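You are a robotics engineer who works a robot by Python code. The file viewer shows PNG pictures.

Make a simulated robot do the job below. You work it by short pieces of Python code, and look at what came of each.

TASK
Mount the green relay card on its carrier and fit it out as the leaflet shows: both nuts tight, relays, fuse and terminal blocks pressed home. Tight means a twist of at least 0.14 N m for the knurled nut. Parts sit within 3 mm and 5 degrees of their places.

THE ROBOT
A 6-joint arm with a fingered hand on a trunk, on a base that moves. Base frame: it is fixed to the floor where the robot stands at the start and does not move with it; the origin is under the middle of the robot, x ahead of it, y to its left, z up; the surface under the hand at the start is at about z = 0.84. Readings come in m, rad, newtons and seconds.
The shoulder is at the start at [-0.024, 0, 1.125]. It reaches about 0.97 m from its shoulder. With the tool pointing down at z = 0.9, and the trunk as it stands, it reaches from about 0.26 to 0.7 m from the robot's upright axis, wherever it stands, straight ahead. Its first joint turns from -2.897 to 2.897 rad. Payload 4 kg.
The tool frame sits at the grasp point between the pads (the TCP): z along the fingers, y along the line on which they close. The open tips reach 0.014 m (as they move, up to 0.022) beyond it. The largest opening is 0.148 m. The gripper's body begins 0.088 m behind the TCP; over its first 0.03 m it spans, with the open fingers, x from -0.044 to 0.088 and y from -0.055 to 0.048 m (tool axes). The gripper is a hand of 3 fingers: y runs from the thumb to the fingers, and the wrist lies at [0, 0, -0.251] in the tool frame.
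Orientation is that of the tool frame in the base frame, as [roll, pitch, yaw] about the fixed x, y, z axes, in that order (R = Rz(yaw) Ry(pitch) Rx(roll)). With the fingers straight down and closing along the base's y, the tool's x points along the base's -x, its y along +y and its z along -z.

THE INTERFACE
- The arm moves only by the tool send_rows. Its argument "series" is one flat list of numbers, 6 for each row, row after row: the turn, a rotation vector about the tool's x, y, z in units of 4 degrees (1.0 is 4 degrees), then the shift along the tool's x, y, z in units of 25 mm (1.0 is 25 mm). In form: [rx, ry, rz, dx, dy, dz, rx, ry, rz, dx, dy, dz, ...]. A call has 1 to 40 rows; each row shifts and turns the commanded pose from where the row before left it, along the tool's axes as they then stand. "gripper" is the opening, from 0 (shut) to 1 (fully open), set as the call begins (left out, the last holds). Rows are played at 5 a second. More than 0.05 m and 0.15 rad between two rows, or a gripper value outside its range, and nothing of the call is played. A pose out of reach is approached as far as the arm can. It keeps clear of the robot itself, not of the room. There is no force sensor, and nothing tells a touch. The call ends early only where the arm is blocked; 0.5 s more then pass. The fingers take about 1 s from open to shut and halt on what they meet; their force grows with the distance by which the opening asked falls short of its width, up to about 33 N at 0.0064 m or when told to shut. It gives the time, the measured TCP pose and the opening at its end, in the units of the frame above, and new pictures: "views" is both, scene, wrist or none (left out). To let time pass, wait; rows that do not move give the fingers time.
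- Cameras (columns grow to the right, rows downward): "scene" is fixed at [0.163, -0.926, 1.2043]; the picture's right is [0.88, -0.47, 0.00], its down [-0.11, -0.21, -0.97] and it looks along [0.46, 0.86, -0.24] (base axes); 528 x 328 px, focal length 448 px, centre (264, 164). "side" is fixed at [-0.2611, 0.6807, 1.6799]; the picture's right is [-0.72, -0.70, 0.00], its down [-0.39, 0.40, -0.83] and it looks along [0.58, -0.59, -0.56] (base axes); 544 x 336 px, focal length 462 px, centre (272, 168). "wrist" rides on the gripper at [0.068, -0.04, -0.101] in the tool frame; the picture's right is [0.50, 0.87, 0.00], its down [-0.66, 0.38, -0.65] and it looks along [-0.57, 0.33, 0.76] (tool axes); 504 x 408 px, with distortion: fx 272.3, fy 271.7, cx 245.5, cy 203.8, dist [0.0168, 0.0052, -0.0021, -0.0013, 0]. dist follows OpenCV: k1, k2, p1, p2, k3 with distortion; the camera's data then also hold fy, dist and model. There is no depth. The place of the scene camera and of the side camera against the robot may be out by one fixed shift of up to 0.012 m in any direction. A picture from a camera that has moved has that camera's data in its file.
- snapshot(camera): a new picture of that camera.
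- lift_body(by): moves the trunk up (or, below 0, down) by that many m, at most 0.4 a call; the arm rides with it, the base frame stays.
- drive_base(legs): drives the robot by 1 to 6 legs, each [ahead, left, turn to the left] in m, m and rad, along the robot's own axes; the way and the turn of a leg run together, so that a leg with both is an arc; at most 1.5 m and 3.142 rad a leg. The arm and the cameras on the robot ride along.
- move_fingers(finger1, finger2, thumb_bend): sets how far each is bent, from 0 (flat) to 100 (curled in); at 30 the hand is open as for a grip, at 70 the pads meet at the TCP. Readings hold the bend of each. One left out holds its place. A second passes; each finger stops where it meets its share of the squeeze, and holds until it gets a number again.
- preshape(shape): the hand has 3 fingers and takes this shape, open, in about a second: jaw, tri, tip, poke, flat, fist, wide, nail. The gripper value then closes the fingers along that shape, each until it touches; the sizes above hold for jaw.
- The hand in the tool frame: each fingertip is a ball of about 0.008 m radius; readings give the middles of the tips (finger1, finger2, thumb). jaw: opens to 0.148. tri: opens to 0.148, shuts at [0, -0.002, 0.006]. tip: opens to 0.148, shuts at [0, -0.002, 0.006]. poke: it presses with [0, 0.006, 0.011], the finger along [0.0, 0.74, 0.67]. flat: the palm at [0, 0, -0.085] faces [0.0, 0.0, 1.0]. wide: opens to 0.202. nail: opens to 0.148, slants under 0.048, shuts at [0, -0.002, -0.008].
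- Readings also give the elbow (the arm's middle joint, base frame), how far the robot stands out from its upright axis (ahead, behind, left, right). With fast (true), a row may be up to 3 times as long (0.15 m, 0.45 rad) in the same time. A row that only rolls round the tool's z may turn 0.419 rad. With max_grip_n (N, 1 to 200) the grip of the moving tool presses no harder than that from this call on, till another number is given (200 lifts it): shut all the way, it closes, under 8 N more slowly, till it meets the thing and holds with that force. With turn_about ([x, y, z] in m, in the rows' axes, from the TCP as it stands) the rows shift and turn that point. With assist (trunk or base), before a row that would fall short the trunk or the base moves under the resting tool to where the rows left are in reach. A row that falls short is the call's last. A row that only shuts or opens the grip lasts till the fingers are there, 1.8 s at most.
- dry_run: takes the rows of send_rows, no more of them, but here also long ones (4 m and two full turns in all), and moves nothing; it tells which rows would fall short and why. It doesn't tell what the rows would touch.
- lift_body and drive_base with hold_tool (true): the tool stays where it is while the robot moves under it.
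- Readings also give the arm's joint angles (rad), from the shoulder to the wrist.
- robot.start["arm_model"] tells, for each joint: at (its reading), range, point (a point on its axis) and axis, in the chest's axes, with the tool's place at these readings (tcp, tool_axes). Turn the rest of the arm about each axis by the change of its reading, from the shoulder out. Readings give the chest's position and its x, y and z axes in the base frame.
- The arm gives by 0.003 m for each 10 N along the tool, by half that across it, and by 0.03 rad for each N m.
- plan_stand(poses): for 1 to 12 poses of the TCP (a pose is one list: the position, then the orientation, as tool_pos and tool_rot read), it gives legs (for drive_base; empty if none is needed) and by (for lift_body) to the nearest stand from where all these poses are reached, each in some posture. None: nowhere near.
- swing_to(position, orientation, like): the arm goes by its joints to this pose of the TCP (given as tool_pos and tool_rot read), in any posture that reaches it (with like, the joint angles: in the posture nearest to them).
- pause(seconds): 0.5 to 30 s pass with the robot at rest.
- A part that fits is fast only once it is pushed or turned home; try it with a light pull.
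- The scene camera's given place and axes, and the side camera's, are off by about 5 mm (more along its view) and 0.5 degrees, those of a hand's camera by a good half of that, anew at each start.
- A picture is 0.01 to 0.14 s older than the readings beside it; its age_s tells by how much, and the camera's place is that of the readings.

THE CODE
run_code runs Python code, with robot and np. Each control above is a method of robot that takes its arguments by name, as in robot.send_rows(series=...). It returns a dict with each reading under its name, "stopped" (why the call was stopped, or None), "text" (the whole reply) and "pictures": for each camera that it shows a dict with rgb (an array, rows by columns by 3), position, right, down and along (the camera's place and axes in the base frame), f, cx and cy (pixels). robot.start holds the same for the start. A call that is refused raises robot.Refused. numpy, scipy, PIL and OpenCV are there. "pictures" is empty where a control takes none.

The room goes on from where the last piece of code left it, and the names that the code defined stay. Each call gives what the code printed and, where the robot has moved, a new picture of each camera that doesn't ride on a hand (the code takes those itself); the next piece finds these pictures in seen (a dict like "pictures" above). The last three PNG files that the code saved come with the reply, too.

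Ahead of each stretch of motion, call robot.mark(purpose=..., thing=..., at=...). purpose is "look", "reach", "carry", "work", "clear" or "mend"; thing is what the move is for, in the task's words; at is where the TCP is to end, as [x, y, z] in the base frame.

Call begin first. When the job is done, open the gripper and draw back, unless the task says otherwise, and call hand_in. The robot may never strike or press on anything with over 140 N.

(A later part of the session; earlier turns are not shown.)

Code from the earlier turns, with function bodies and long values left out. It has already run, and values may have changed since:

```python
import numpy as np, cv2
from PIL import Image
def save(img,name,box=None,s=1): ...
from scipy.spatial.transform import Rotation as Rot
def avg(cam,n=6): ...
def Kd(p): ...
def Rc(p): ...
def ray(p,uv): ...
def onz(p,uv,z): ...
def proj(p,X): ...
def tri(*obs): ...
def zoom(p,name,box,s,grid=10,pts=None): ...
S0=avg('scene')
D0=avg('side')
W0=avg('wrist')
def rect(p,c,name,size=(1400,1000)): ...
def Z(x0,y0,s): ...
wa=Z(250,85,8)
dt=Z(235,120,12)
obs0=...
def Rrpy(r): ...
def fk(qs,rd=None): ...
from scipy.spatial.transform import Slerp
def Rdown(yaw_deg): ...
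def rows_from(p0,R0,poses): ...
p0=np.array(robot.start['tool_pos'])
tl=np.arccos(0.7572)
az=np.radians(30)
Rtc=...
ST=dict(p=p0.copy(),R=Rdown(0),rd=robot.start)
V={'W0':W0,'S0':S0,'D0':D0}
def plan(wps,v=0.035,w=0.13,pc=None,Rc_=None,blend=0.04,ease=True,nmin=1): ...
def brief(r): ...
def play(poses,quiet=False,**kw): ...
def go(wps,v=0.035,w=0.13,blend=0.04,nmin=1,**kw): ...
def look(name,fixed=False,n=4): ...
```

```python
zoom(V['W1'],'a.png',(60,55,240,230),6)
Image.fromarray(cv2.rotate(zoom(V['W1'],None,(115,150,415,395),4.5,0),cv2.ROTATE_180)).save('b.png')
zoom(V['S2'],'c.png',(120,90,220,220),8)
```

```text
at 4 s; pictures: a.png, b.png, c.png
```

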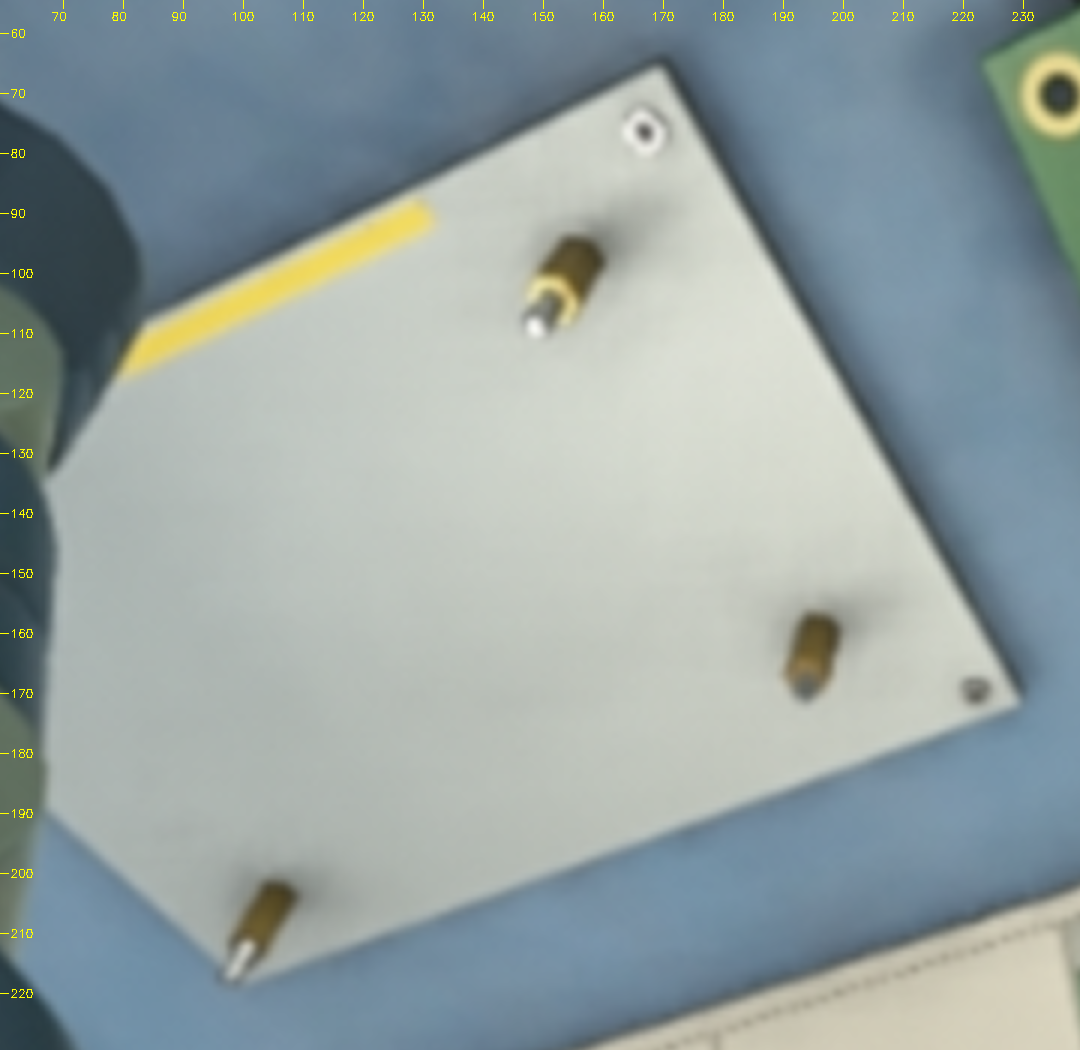

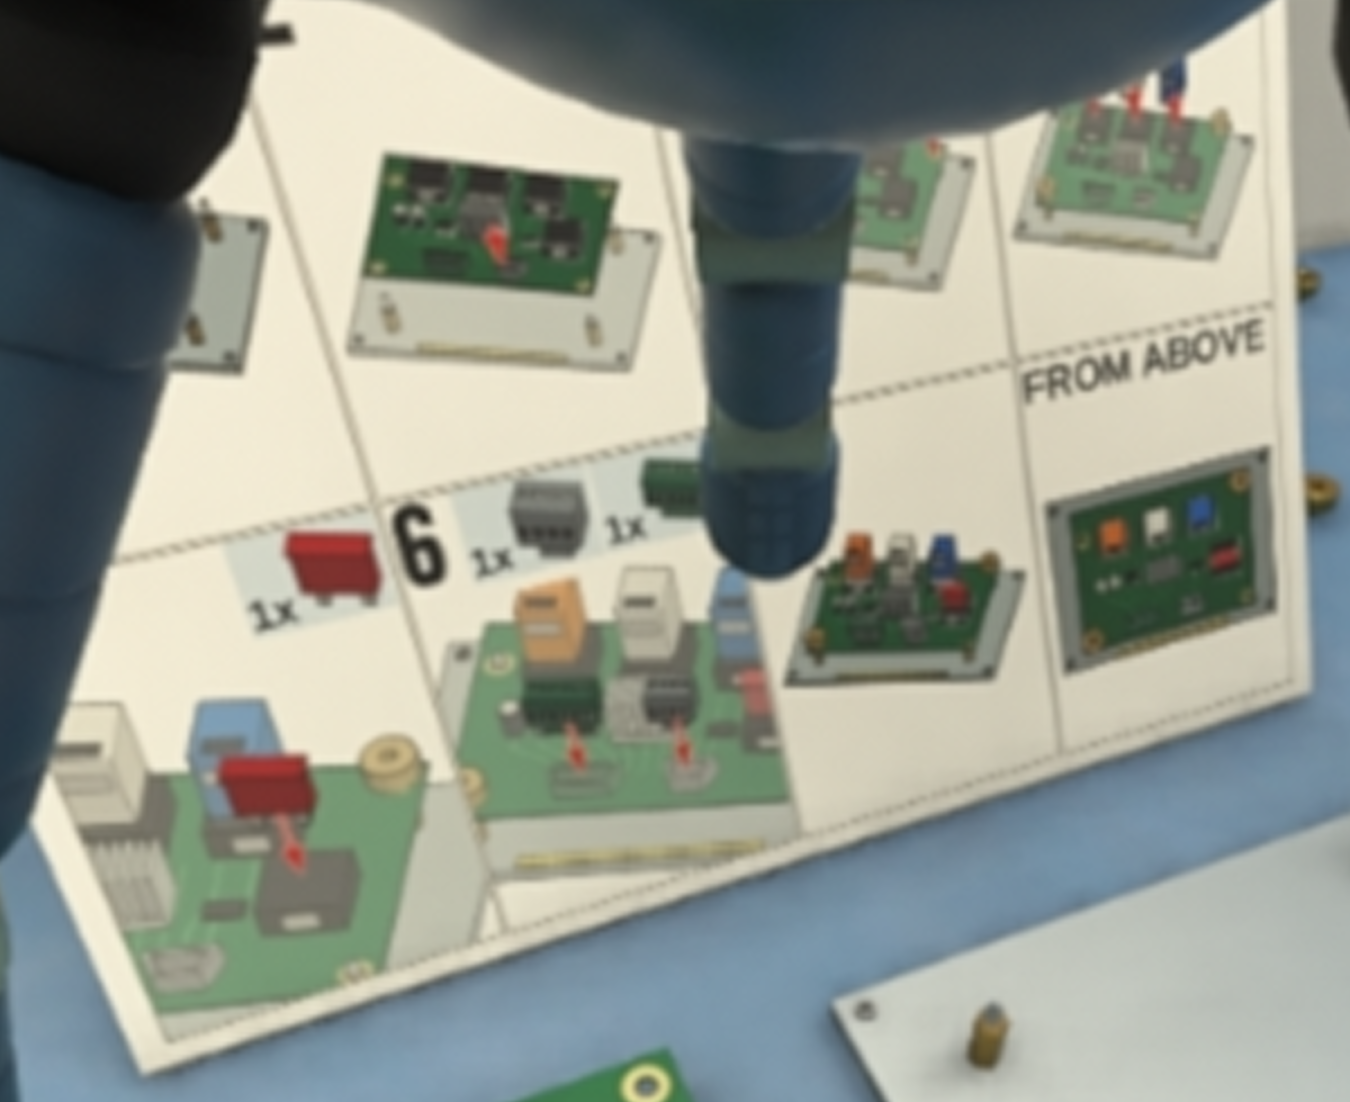

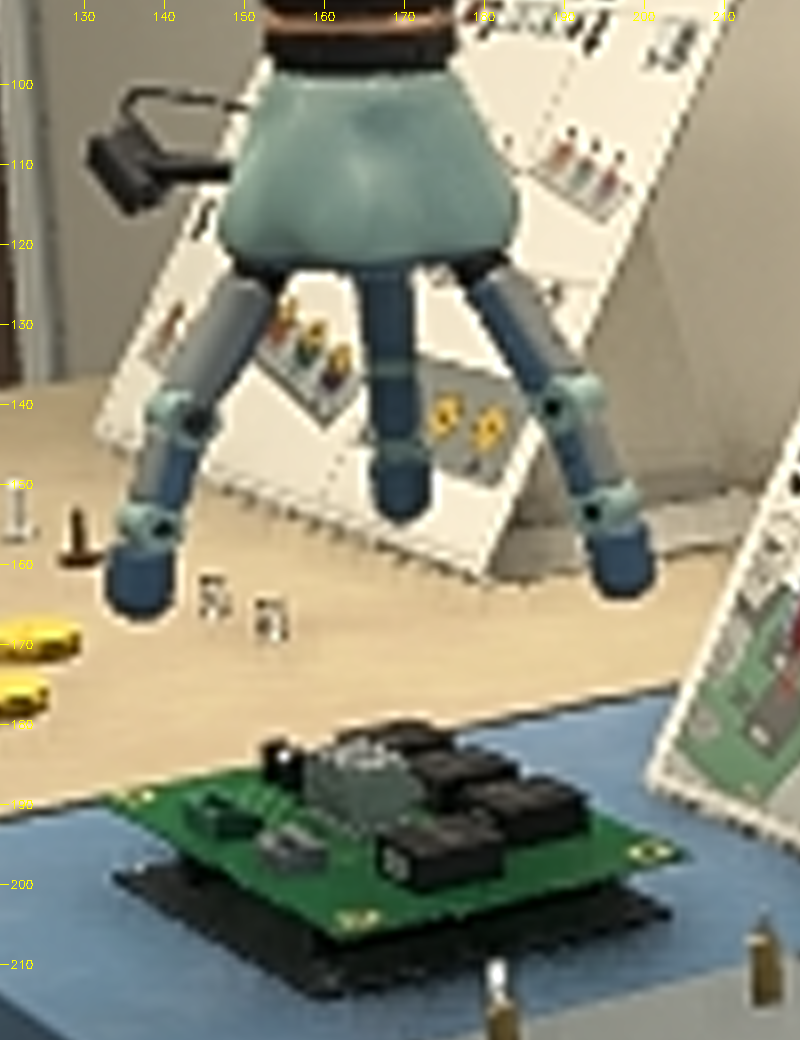

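```python
from scipy.optimize import least_squares
OBS=[]  # (view, point, uv, sigma)
def add(view,zf,sig=0.35,**pts):
    for k,xy in pts.items(): OBS.append((view,k,np.array(zf(*xy)),sig))
for k,o in obs0.items():
    for c,uv in o.items(): OBS.append(({'w':'W0','s':'S0','d':'D0'}[c],k,np.array(uv),0.35 if (c=='w' and k[0] in 'hs') else 0.6))
add('W0',wa,fR=(292,432),fL=(364,455),bR=(322,622),bL=(377,638),bB=(325,679),wR=(515,680),wL=(567,697),wB=(514,733),oR=(702,735),oL=(753,749),oB=(697,786),cap1=(821,625),cap2=(875,642))
z=Z(215,0,6)
add('W1',z,0.25,hFR=(129,425),hBR=(338,920),fR=(290,642),fL=(375,607),bR=(487,778),bL=(552,754),bB=(538,824),wR=(735,682),wL=(807,655),wB=(784,732),oR=(1008,577),oL=(1088,547),oB=(1052,630),cap1=(1053,358),cap2=(1146,317))
add('W1',z,0.6,cFR=(51,393),cBR=(309,972),hsFR=(608,497),hsFL=(837,403),hsBR=(635,623),hsBL=(855,533),gFR=(428,293),gFL=(530,245),gBL=(590,324),gBR=(429,397),nFR=(730,147),nFL=(917,60),nBL=(966,142),nBR=(722,262))
z=Z(115,0,5)
add('W2',z,0.25,hFR=(99,803),hBR=(625,1027),hBL=(1169,111),fR=(329,893),fL=(363,826),bR=(596,884),bL=(632,829),bB=(679,887),wR=(741,667),wL=(787,596),wB=(834,671),oR=(928,382),oL=(989,289),oB=(1035,388),cap1=(758,162),cap2=(821,42))
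add('W2',z,0.6,cFR=(24,820),cBR=(644,1076),cBL=(1371,142),hsFL=(535,406),hsBL=(682,490),hsBR=(557,705),hsFR=(425,641),gFL=(203,470),gBL=(317,486),gBR=(251,643),gFR=(168,570),nFL=(355,27),nBL=(489,55),nBR=(369,350),nFR=(278,258))
add('W1',Z(60,55,6),0.4,scFL=(644,131),scBL=(975,690),pFL=(662,66),pBL=(1021,704),tFL=(535,326),tBL=(805,692),tBR=(231,977))
add('W2',Z(70,175,6),0.4,scFL=(191,129),scBL=(884,376),scBR=(540,832),pFL=(158,70),pBL=(938,362),tFL=(179,376),tBL=(681,505),tBR=(485,897),trBL=(525,971),leafR=(752,897))
add('D0',dt,0.6,trBL=(513,461))
tcn=np.array([0.0683,-0.0394,-0.101])
def toolpose(p):
    rd=p['rd'];Rt=Rc(p)@Rtc.T
    pf,Rf=fk(rd['joint angles'],rd)
    R=Rot.from_matrix([Rt,Rrpy(rd['tool_rot']),Rf]).mean(weights=[1,1,1.5]).as_matrix()
    pos=(p['position']-Rt@tcn+np.array(rd['tool_pos'])+1.5*pf)/3.5
    return pos,R
CAL=dict(W=np.zeros(6),S=np.zeros(6),D=np.zeros(6)); DV={}
def campose(name,cal=None,dv=None):
    cal=cal or CAL; dv=DV if dv is None else dv
    p=V[name];c=cal[name[0]]
    if name[0]=='W':
        if 'tp' not in p: p['tp']=toolpose(p)
        t,R=p['tp'];d=dv.get(name,np.zeros(6))
        t=t+d[:3];R=Rot.from_rotvec(d[3:]).as_matrix()@R
        return t+R@(tcn+c[:3]),R@Rot.from_rotvec(c[3:]).as_matrix()@Rtc
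    if 'R' not in p: p['R']=Rc(p)
    return p['position']+c[:3],Rot.from_rotvec(c[3:]).as_matrix()@p['R']
def cam(name):
    o,R=campose(name);p=dict(V[name]);p['position']=o;p['right'],p['down'],p['along']=R.T;return p
def tool(name):
    p=V[name]
    if 'tp' not in p: p['tp']=toolpose(p)
    t,R=p['tp'];d=DV.get(name,np.zeros(6));return t+d[:3],Rot.from_rotvec(d[3:]).as_matrix()@R
def pj(p,o,R,X):
    Y=(np.atleast_2d(X)-o)@R;x=Y[:,0]/Y[:,2];y=Y[:,1]/Y[:,2]
    if 'dist' in p:
        k1,k2,p1,p2,_=p['dist'];r2=x*x+y*y;f=1+k1*r2+k2*r2*r2
        x,y=x*f+2*p1*x*y+p2*(r2+2*x*x),y*f+p1*(r2+2*y*y)+2*p2*x*y
    return np.c_[p['f']*x+p['cx'],p.get('fy',p['f'])*y+p['cy']]
PT={};LEVEL=[];EXTRA=[]
def BA(verbose=True):
    from collections import Counter
    cnt=Counter(o[1] for o in OBS); names=[k for k in cnt if cnt[k]>=2 or any(k in g for g in LEVEL)]
    ob=[o for o in OBS if o[1] in names]
    for k in names:
        if k not in PT:
            oo=[(cam(v),uv) for v,n,uv,s in ob if n==k]
            PT[k]=tri(*oo)[0] if len(oo)>1 else onz(*oo[0],0.86)
    vs=sorted({o[0] for o in ob});wv=[v for v in vs if v[0]=='W']
    idx={k:i for i,k in enumerate(names)}
    by={v:(np.array([idx[o[1]] for o in ob if o[0]==v]),np.array([o[2] for o in ob if o[0]==v]),np.array([o[3] for o in ob if o[0]==v])) for v in vs}
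    x0=np.r_[CAL['W'],CAL['S'],CAL['D'],np.ravel([DV.get(v,np.zeros(6)) for v in wv]),np.ravel([PT[k] for k in names])]
    nv=18+6*len(wv)
    def un(x): return dict(W=x[:6],S=x[6:12],D=x[12:18]),{v:x[18+6*i:24+6*i] for i,v in enumerate(wv)},x[nv:].reshape(-1,3)
    def f(x):
        c,d,X=un(x);r=[]
        for v in vs:
            i,uv,s=by[v];r.append(((pj(V[v],*campose(v,c,d),X[i])-uv)/s[:,None]).ravel())
        r+=[c['W']/np.r_[[.003]*3,[.005]*3],c['S']/np.r_[[.01]*3,[.008]*3],c['D']/np.r_[[.01]*3,[.008]*3]]
        r+=[d[v]/np.r_[[.0005]*3,[.0012]*3] for v in wv]
        for g in LEVEL:
            zz=X[[idx[k] for k in g if k in idx],2]; r.append((zz-zz.mean())/0.00015)
        for e in EXTRA: r.append(np.atleast_1d(e(lambda k:X[idx[k]])))
        return np.concatenate(r)
    s=least_squares(f,x0,x_scale=0.001,loss='soft_l1',f_scale=2)
    c,d,X=un(s.x);CAL.update(c);DV.update(d)
    for k in names: PT[k]=X[idx[k]].copy()
    sd=np.sqrt(np.diag(np.linalg.pinv(s.jac.T@s.jac)))
    if verbose:
        print('cost',s.cost,'n',len(s.fun)-len(x0))
        for i,k in enumerate('WSD'): print(k,np.round(CAL[k]*1e3,1),'+-',np.round(sd[6*i:6*i+6]*1e3,1))
        for v,n,uv,sg in ob:
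            e=pj(V[v],*campose(v),PT[n])[0]-uv
            if np.linalg.norm(e)>2.8*sg: print('  res',v,n,np.round(e,1))
    return {k:sd[nv+3*idx[k]:nv+3*idx[k]+3] for k in names}
LEVEL+=[['hFR','hFL','hBR','hBL','cFR','cFL','cBR','cBL'],['bR','bL','bB','wR','wL','wB','oR','oL','oB'],['scFR','scFL','scBR','scBL'],['pFR','pFL','pBR','pBL'],['tFL','tBR'],['tFR','tBL'],['hsFR','hsFL','hsBR','hsBL'],['fR','fL'],['gFR','gFL','gBR','gBL','nFR','nFL','nBR','nBL'],['trFL','trFR','trBL']]
sd=BA()
def frame2(a,b): # yaw of direction a->b
    d=b-a;return np.arctan2(d[1],d[0])
cc=(PT['hFL']+PT['hBR'])/2; ya=frame2(PT['hFR'],PT['hFL'])-np.pi/2
Rz=lambda a:Rot.from_euler('z',a).as_matrix()
print('card',cc,np.degrees(ya))
for k in PT:
    if k[0] in 'hcfbwogn' and k!='nut1': print(k,np.round(Rz(ya).T@(PT[k]-cc)*1e3,1),np.round(sd[k]*1e3,1))
kc=(PT['tFL']+PT['tBR'])/2; yk=frame2(PT['scFR'],PT['scFL'])-np.pi/2
print('carrier',kc,np.degrees(yk),np.degrees(frame2(PT['tFL'],PT['tBR'])-frame2(PT['hFL'],PT['hBR'])+ya))
for k in PT:
    if k[0] in 'spt': print(k,np.round(Rz(yk).T@(PT[k]-kc)*1e3,1),np.round(sd[k]*1e3,1))
```

```text
cost 27.34271358267229 n 208
W [ 2.1  0.8 -0.  -4.  -4.1  3. ] +- [1.2 1.3 2.8 2.  2.1 3.6]
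S [-0.1 -5.4 -0.9  6.1 -0.1  7.6] +- [4.8 4.4 4.8 3.  4.2 4.2]
D [-3.2 -4.   1.6 -3.4  6.2  0.2] +- [5.8 4.7 6.4 3.7 4.8 3.9]
card [0.4545 0.1571 0.8642] 11.18709452544448
hFR [-50.1 -80.1  -0. ] [0.9 0.8 3.1]
hFL [-50.1  80.   -0. ] [1.3 1.3 3.1]
hBR [ 50.1 -80.    0. ] [0.8 0.8 3.1]
hBL [35.8 80.2 -0. ] [1.1 1.2 3.1]
cFR [-59.9 -89.5  -0. ] [1.  0.9 3.1]
cFL [-60.2  88.9  -0. ] [1.4 1.5 3.1]
cBR [ 59.4 -89.6  -0. ] [0.9 0.9 3.1]
cBL [59.3 89.9 -0. ] [1.1 1.2 3.1]
fR [-12.  -67.4  14.4] [0.9 0.8 3.1]
fL [-12.  -52.4  14.4] [0.9 0.8 3.1]
bR [ 24.8 -43.9  14.5] [0.9 0.8 3.1]
bL [ 24.8 -31.9  14.5] [0.9 0.8 3.1]
bB [ 37.  -37.8  14.5] [0.9 0.8 3.1]
wR [24.9  0.  14.5] [0.9 0.9 3.1]
wL [24.9 12.1 14.5] [0.9 0.9 3.1]
wB [37.   6.1 14.5] [0.9 0.9 3.1]
oR [24.8 44.1 14.5] [1.  1.  3.1]
oL [24.8 56.1 14.5] [1.  1.1 3.1]
oB [36.9 50.1 14.5] [1.  1.1 3.1]
cap1 [-6.2 53.1 13.9] [1.1 1.1 3.1]
cap2 [-6.3 65.7 14.4] [1.1 1.1 3.2]
hsFR [-17. -14.  24.] [1.  1.  3.1]
hsFL [-17.2  20.   24. ] [1.1 1.  3.1]
hsBR [  3.1 -14.1  24. ] [1.  0.9 3.1]
hsBL [ 3.  20.2 24. ] [1.  1.  3.1]
gFR [-51.  -30.3   8.3] [1.  1.  3.1]
gFL [-50.9 -14.5   8.3] [1.1 1.  3.1]
gBL [-37.   -8.8   8.3] [1.  1.  3.1]
gBR [-37.3 -34.8   8.3] [1.  1.  3.1]
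nFR [-50.8  14.8   8.3] [1.1 1.  3.1]
nFL [-50.8  40.5   8.3] [1.2 1.1 3.1]
nBL [-37.3  45.8   8.3] [1.2 1.1 3.1]
nBR [-37.3  10.8   8.3] [1.1 1.  3.1]
carrier [ 0.4988 -0.0935  0.8777] 11.352788032184465 11.275972752473221
scFR [ -63.5 -104.1  -30.5] [1.3 1.1 3.2]
scFL [-63.5 103.4 -30.4] [0.9 0.9 3.2]
scBR [  63.9 -104.   -30.5] [1.2 1.1 3.2]
scBL [ 64.  103.6 -30.5] [0.8 0.8 3.2]
pFR [ -71.1 -111.7  -32.1] [1.4 1.3 3.2]
pFL [-70.8 111.5 -32.1] [1.  0.9 3.2]
pBR [  71.5 -111.5  -32.1] [1.5 1.2 3.2]
pBL [ 72.2 111.  -32.1] [0.9 0.8 3.2]
tFL [-49.5  79.4   0. ] [0.9 0.9 3.1]
tBR [ 49.5 -79.4  -0. ] [1.2 1.1 3.1]
tFR [-49.4 -80.   -5.2] [1.3 1.2 3.1]
tBL [36.1 80.2 -5.3] [0.9 0.9 3.1]
trFL [ -39.4 -198.2  -34.5] [1.8 2.2 3.3]
trFR [ -40.1 -325.2  -34.5] [2.2 2.4 3.3]
trBL [  88.8 -197.4  -34.5] [2.  2.8 3.3]
at 4 s; pictures: none, as the robot has not moved
```

```python
def tips(name):
    t,R=tool(name) if name[0]=='W' else tool('W'+name[1:])
    return t+np.array(V[name]['rd']['fingertips'])@R.T
def P(name,X): return pj(V[name],*campose(name),np.array(X,float))
def sph(name,c,r,n=60):
    o,R=campose(name);d=c-o;L=np.linalg.norm(d);d/=L
    a=np.cross(d,[0.1,0.2,1]);a/=np.linalg.norm(a);b=np.cross(d,a)
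    th=np.linspace(0,2*np.pi,n)
    return P(name,c-d*r*r/L+r*np.sqrt(1-r*r/L/L)*(np.outer(np.cos(th),a)+np.outer(np.sin(th),b)))
def ov(name,box,s,lines=(),pts=None,out=None,grid=10,gain=1):
    img=V[name]['rgb']
    if gain!=1: img=(255*(img/255.)**(1/gain)).astype(np.uint8)
    im=zoom(img,None,box,s,grid,pts)
    for l in lines:
        q=((np.array(l)-box[:2]+.5)*s-.5)
        cv2.polylines(im,[np.int32(np.round(q*8))],False,(255,0,255),1,cv2.LINE_AA,3)
    if out: Image.fromarray(im).save(out)
    return im
ov('W2',(0,40,504,408),2.6,[sph('W2',c,0.008) for c in tips('W2')],out='a.png',grid=20,gain=1.4)
ov('S2',(120,120,220,180),12,[sph('S2',c,0.008) for c in tips('S2')],out='b.png')
ov('D2',(160,185,250,240),12,[sph('D2',c,0.008) for c in tips('D2')],out='c.png')
```

```text
at 4 s; pictures: a.png, b.png, c.png
```

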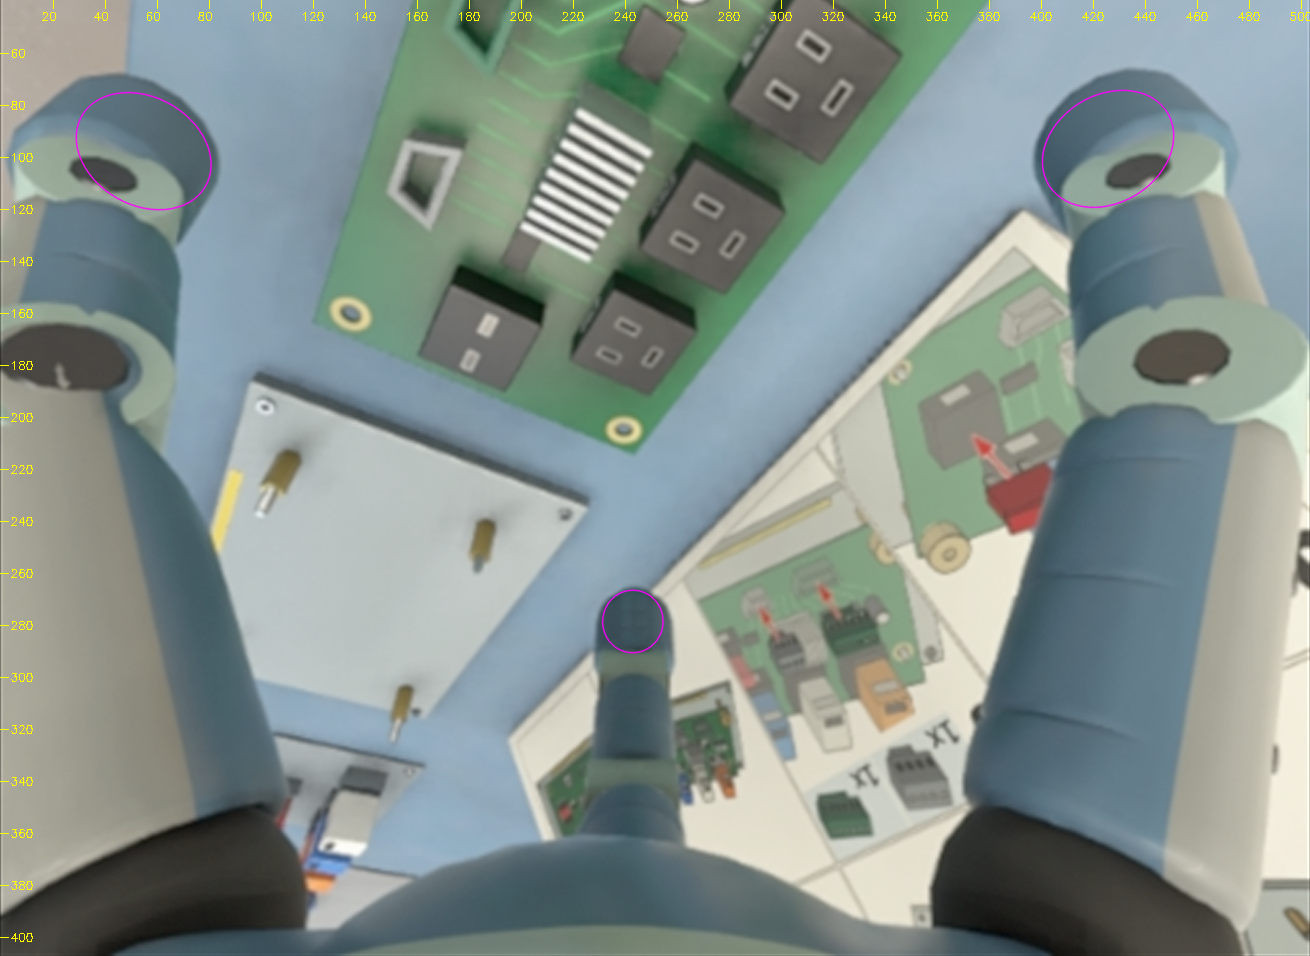

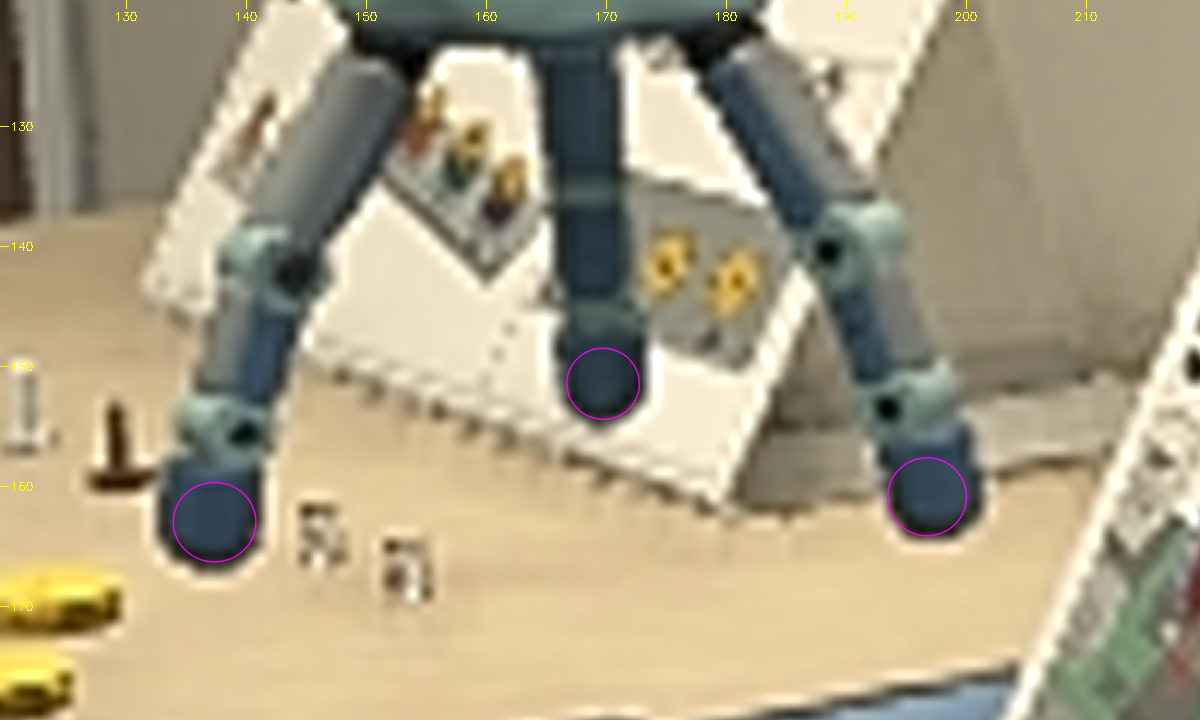

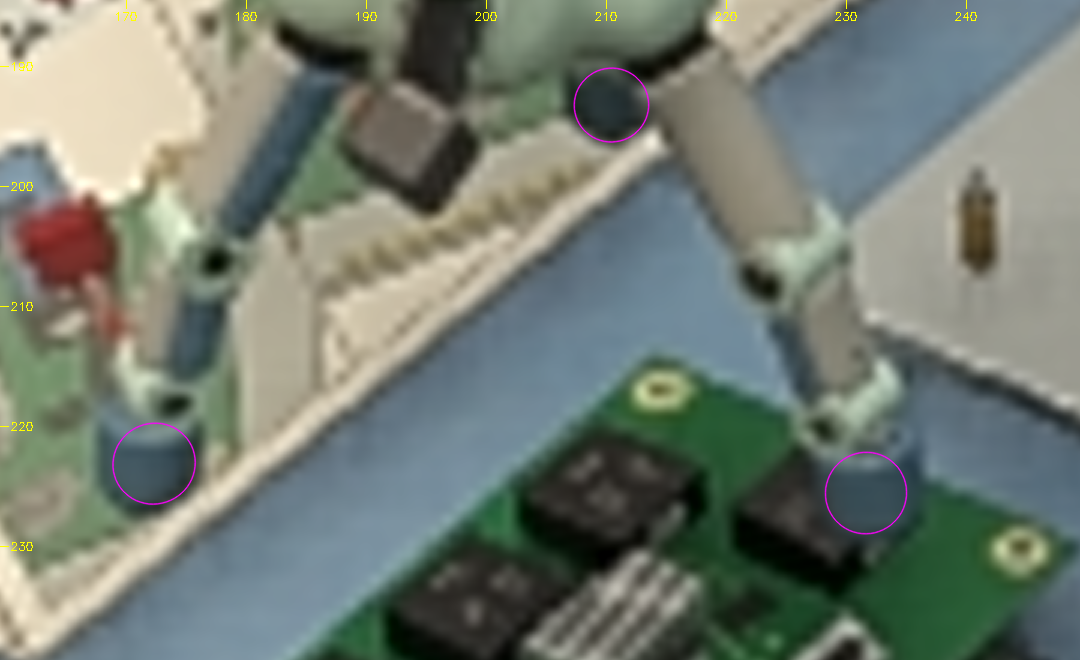

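```python
def C2W(x,y,z=0): return cc+Rz(ya)@np.array([x,y,z])*1e-3
z=Z(115,0,5)
for xy in [(972,168),(1160,305),(1005,516),(829,400),(768,506),(936,607),(819,766),(657,677),(610,758),(767,833),(673,962),(524,888),(294,745),(470,826),(396,953),(231,882)]:
    print(np.round(Rz(ya).T@(onz(cam('W2'),z(*xy),cc[2]+.0145)-cc)*1e3,1),end=' ')
print()
Rg=Rdown(np.degrees(ya)-90)
robot.mark(purpose='reach',thing='green relay card (heat sink)',at=list(C2W(-1.5,3,28)))
r=go([(C2W(-1.5,3,52),Rg)],v=0.012,gripper=0.27)
print(r['fingertips'])
look('3')
ov('W3',(0,0,504,408),2.5,[sph('W3',c,0.008) for c in tips('W3')],pts=P('W3',[PT[k] for k in PT if k[0] in 'hcfbwogn']),out='a.png',grid=20)
```

```text
[15.2 64.7 14.5] [43.8 64.8 14.5] [44.  35.8 14.5] [15.2 36.2 14.5] [15.8 21.3 14.5] [43.8 21.1 14.5] [44.  -7.9 14.5] [15.3 -7.4 14.5] [ 15.7 -22.4  14.5] [ 43.7 -21.9  14.5] [ 44.  -51.8  14.5] [ 15.1 -50.5  14.5] [-26.3 -44.1  14.5] [  2.5 -44.   14.5] [  2.3 -73.4  14.5] [-26.5 -73.1  14.5] 
t=5.7 pos=[0.4521, 0.1594, 0.915] rot=[3.14, -0.002, 1.771] w=0.0527 bend=[58.0, 58.0, 53.0] q=[-0.33, 0.504, 0.0, 1.812, -0.065, 0.702, 0.178] stopped=None | meas-cmd mm [-0.4 -0.4 -1.2]
[[0.026, 0.015, 0.0068], [-0.0248, 0.0151, 0.0063], [0.0003, -0.039, 0.0059]]
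3 cam in tool [ 0.0685 -0.039  -0.1023] rot meas-cmd deg [ 0.09 -0.07  0.16]
at 6 s; pictures: scene, side, a.png
```

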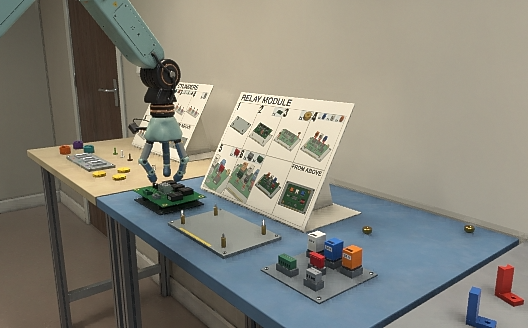

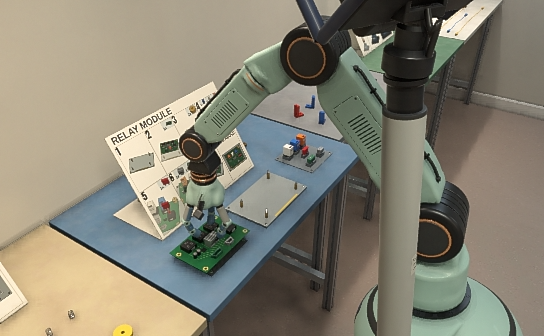

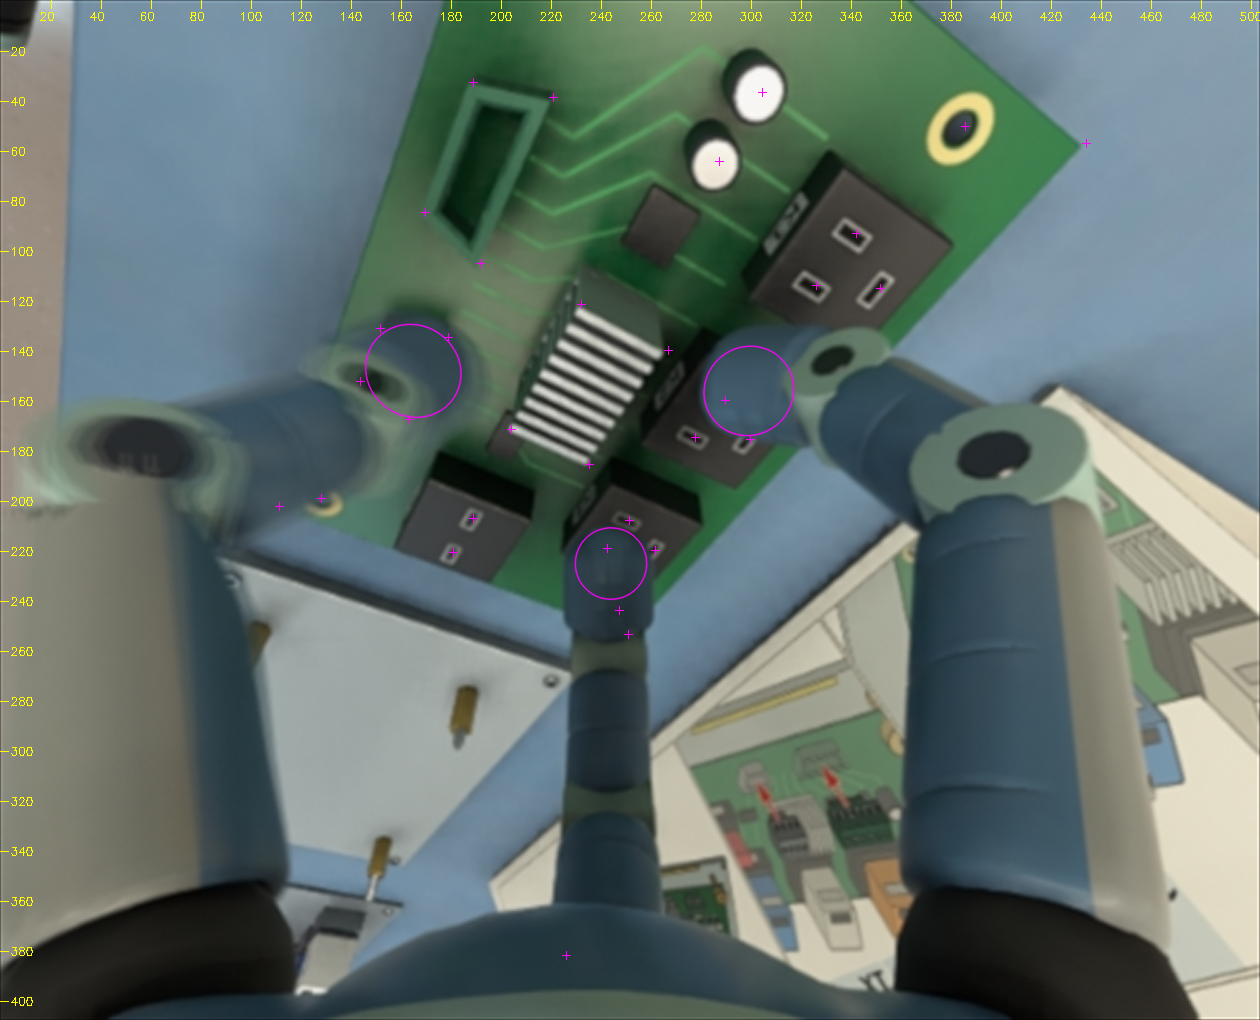

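```python
def wait(s=0.5,quiet=False):
    r=robot.pause(seconds=s);ST['rd']=r
    if not quiet: print(brief(r),'\n tips',r['fingertips'],'| meas-cmd mm',np.round((np.array(r['tool_pos'])-ST['p'])*1e3,1))
    return r
wait(0.5)
look('3')
ov('W3',(0,0,504,408),2.5,[sph('W3',c,0.008) for c in tips('W3')],pts=P('W3',[PT[k] for k in PT if k[0] in 'hcfbwogn']),out='a.png',grid=20)
zoom(V['W3'],'b.png',(160,10,440,250),5)
zoom(V['W3'],'c.png',(100,230,240,380),7)
```

```text
t=6.4 pos=[0.4523, 0.1595, 0.9153] rot=[3.138, -0.002, 1.771] w=0.0384 bend=[63.0, 63.0, 59.0] q=[-0.33, 0.503, 0.0, 1.812, -0.065, 0.7, 0.178] stopped=None 
 tips [[0.0198, 0.0111, 0.0043], [-0.0187, 0.011, 0.0035], [0.001, -0.0263, 0.0054]] | meas-cmd mm [-0.2 -0.3 -0.9]
3 cam in tool [ 0.0684 -0.0392 -0.1021] rot meas-cmd deg [ 0.09 -0.09  0.15]
at 6 s; pictures: scene, side, a.png, b.png, c.png
```

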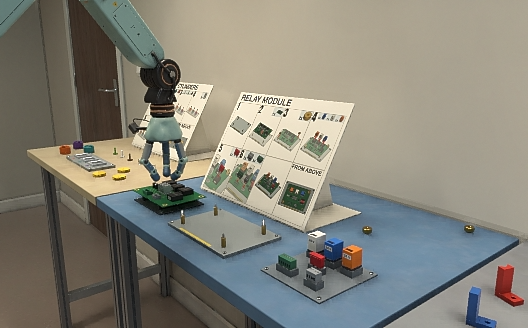

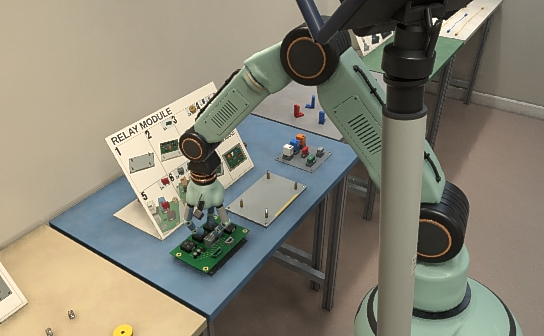

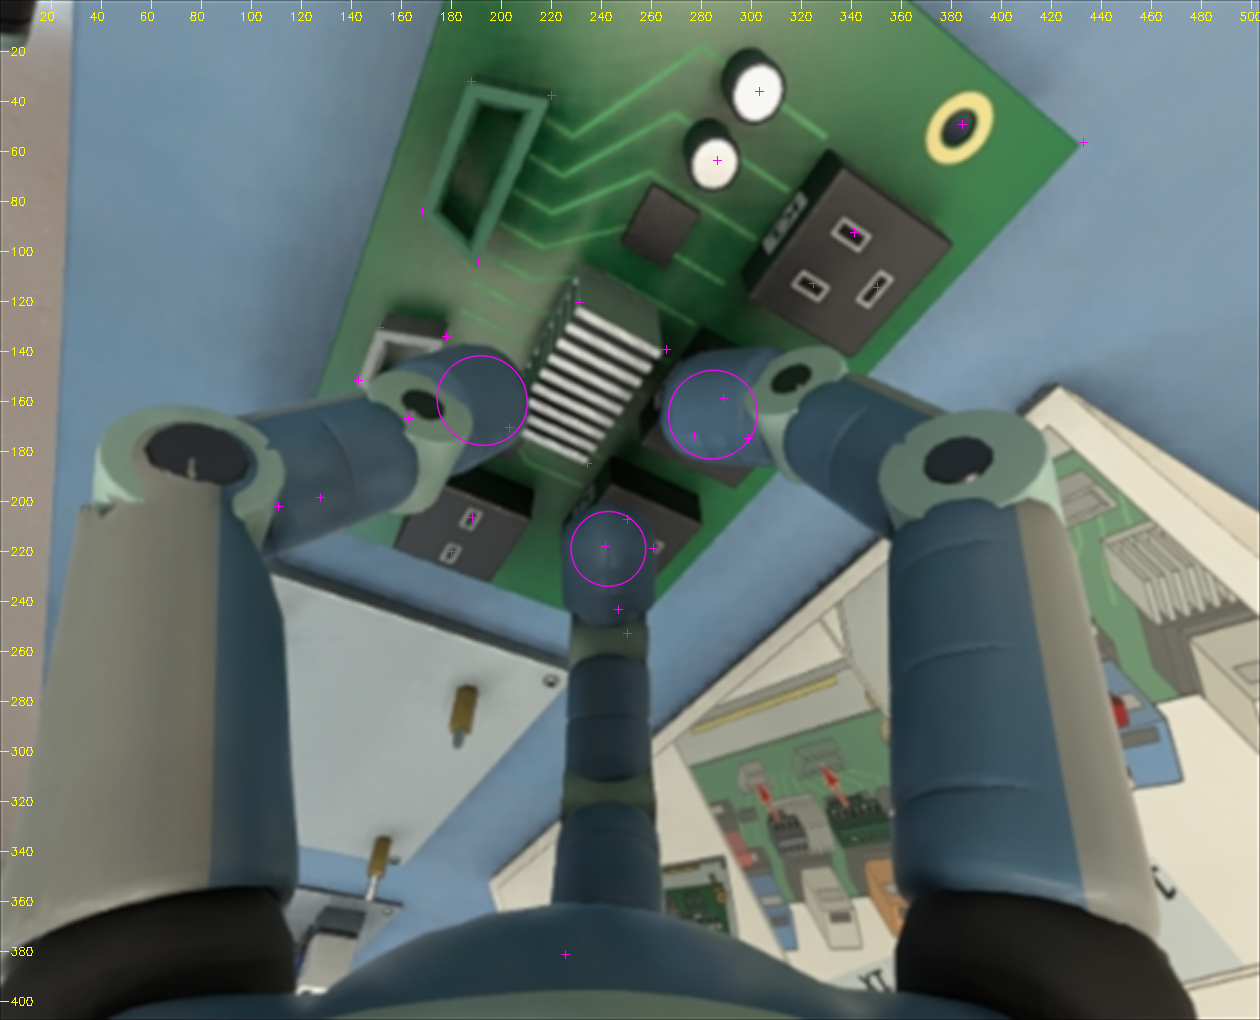

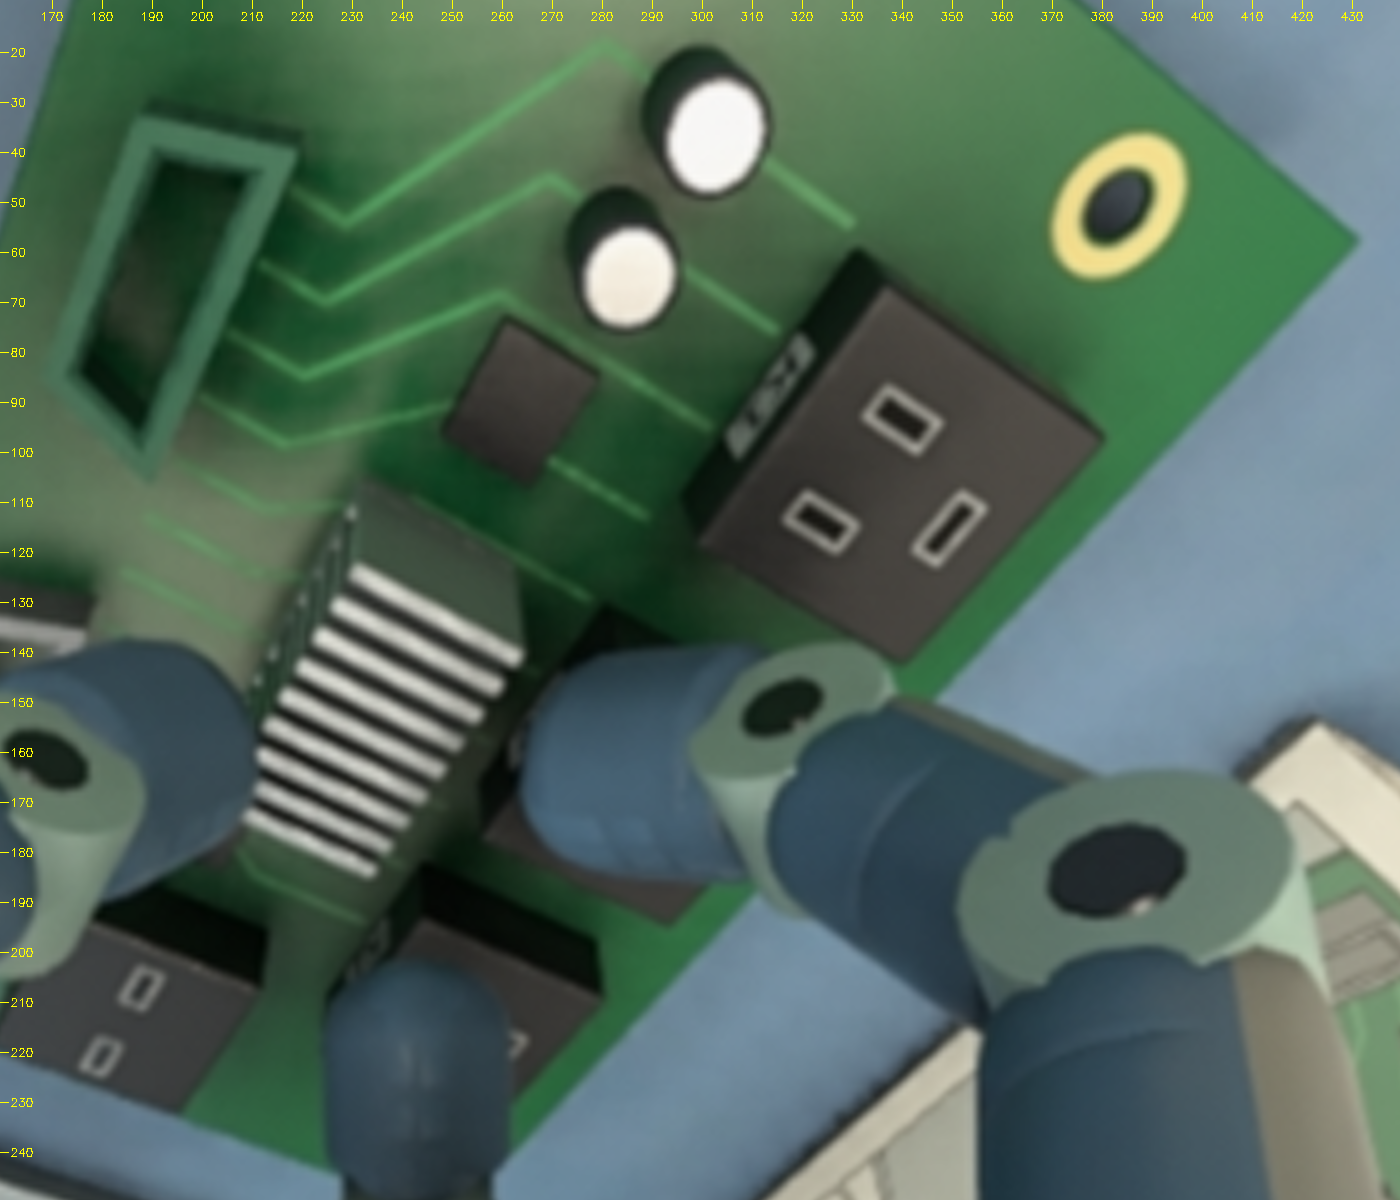

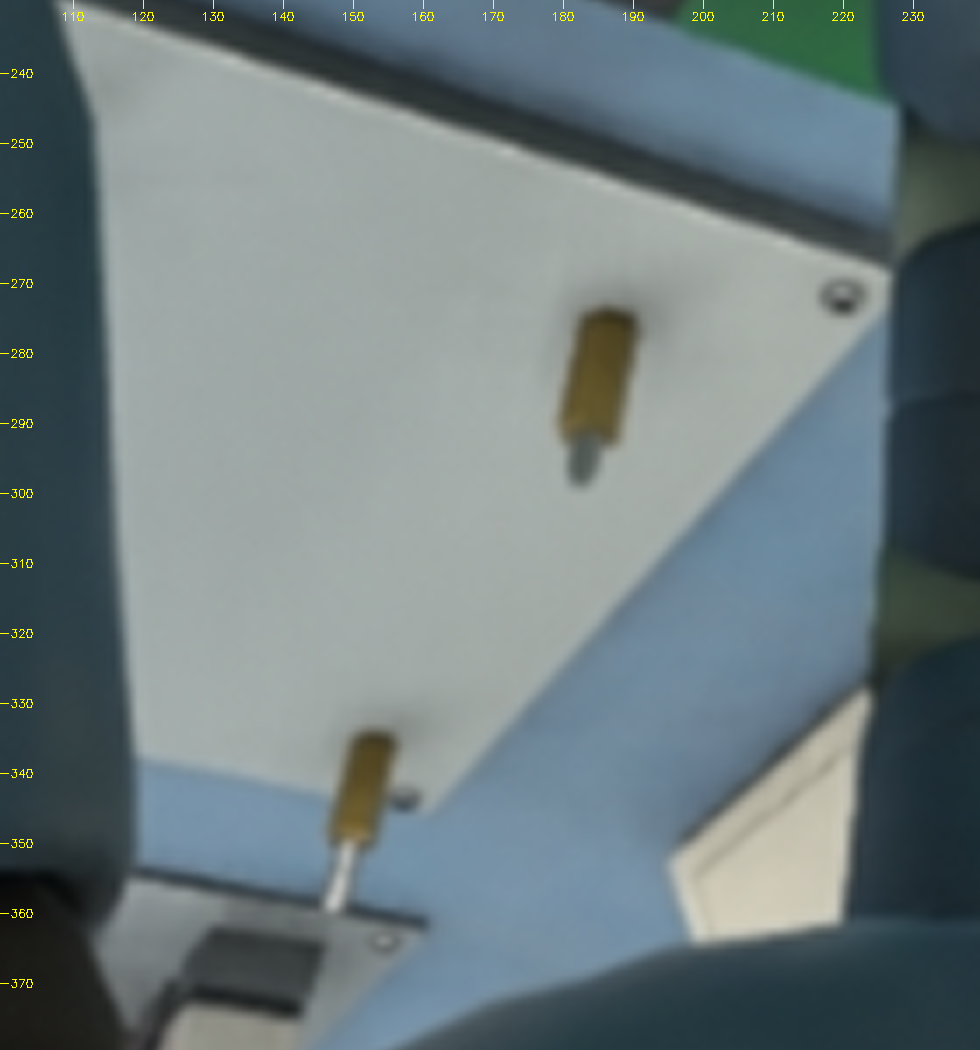

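```python
z=Z(160,10,5)
add('W3',z,0.25,hBL=(1119,206),oL=(902,419),oR=(821,523),oB=(949,528),cap1=(629,278),cap2=(716,135),fL=(141,989),fR=(101,1058))
add('W3',z,0.7,cBL=(1361,240),nFL=(139,116),nBL=(299,151),nFR=(45,379),nBR=(149,478),hsFL=(355,561),hsBL=(527,653),hsBR=(372,879),hsFR=(241,823))
add('W3',Z(100,230,7),0.45,scBL=(843,296),scBR=(404,798),tBL=(580,481),tBR=(335,908),trBL=(385,941),leafR=(667,860))
sd=BA()
def upd_card():
    global cc,ya,kc,yk
    cc=(PT['hFL']+PT['hBR'])/2; ya=frame2(PT['hFR'],PT['hFL'])-np.pi/2
    kc=(PT['tFL']+PT['tBR'])/2; yk=frame2(PT['scFR'],PT['scFL'])-np.pi/2
    print('card',cc,np.degrees(ya),'carrier',kc,np.degrees(yk))
upd_card()
Rg=Rdown(np.degrees(ya)-90)
r=go([(C2W(-1,3,41),Rg)],v=0.004,gripper=0.35)
print(r['fingertips'])
```

```text
cost 48.475384044290905 n 254
W [ 2.2  0.6  0.  -4.  -4.1  2.8] +- [1.  1.2 2.8 1.8 1.8 3.6]
S [-0.1 -5.4 -0.8  6.2 -0.   7.7] +- [4.7 4.  4.7 3.  4.2 4.1]
D [-3.2 -4.7  1.5 -3.3  6.4  0.5] +- [5.6 4.5 6.3 3.7 4.8 3.9]
  res W3 hsFR [-3.8 -1.8]
card [0.4543 0.1569 0.8644] 11.207771416944402 carrier [ 0.4987 -0.0936  0.8779] 11.372864839903851
t=7.5 pos=[0.4514, 0.1599, 0.9052] rot=[3.14, -0.002, 1.771] w=0.0518 bend=[56.0, 56.0, 56.0] q=[-0.328, 0.522, 0.0, 1.817, -0.066, 0.677, 0.18] stopped=None | meas-cmd mm [-1.4  0.3 -0.2]
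[[0.0292, 0.0167, 0.0058], [-0.0291, 0.0177, 0.0062], [-0.0007, -0.0337, 0.0062]]
at 8 s; pictures: scene, side
```

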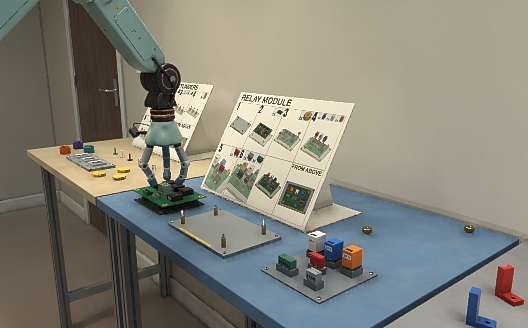

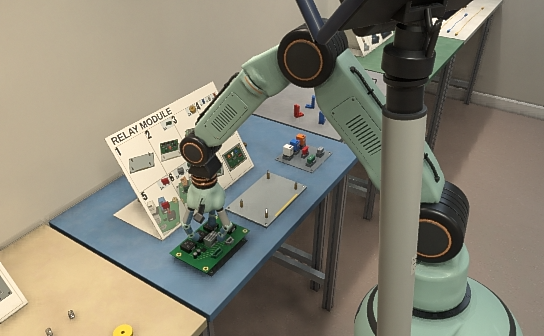

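```python
r=go([(C2W(-2,3.2,29),Rg)],v=0.004,gripper=0.30)
print(r['fingertips'])
look('4')
def inC(X): return np.round((np.atleast_2d(X)-cc)@Rz(ya)*1e3,1)
print(inC(tips('W4')))
ov('W4',(130,20,420,280),4.5,[sph('W4',c,0.008) for c in tips('W4')],pts=P('W4',[PT[k] for k in PT if k[0] in 'hcfbwogn']),out='a.png',grid=20)
```

```text
t=9.2 pos=[0.4503, 0.1584, 0.9007] rot=[3.131, -0.011, 1.768] w=0.0429 bend=[65.0, 58.0, 58.0] q=[-0.323, 0.529, 0.0, 1.826, -0.056, 0.654, 0.168] stopped=None | meas-cmd mm [-1.4 -1.2  7.3]
[[0.0176, 0.0105, 0.002], [-0.0276, 0.0149, 0.0053], [0.0007, -0.0313, 0.0056]]
4 cam in tool [ 0.0677 -0.0395 -0.1007] rot meas-cmd deg [ 0.65 -0.38  0.04]
[[  7.1  19.6  33.5]
 [ 11.6 -25.6  29.8]
 [-34.6   2.7  29.4]]
at 9 s; pictures: scene, side, a.png
```

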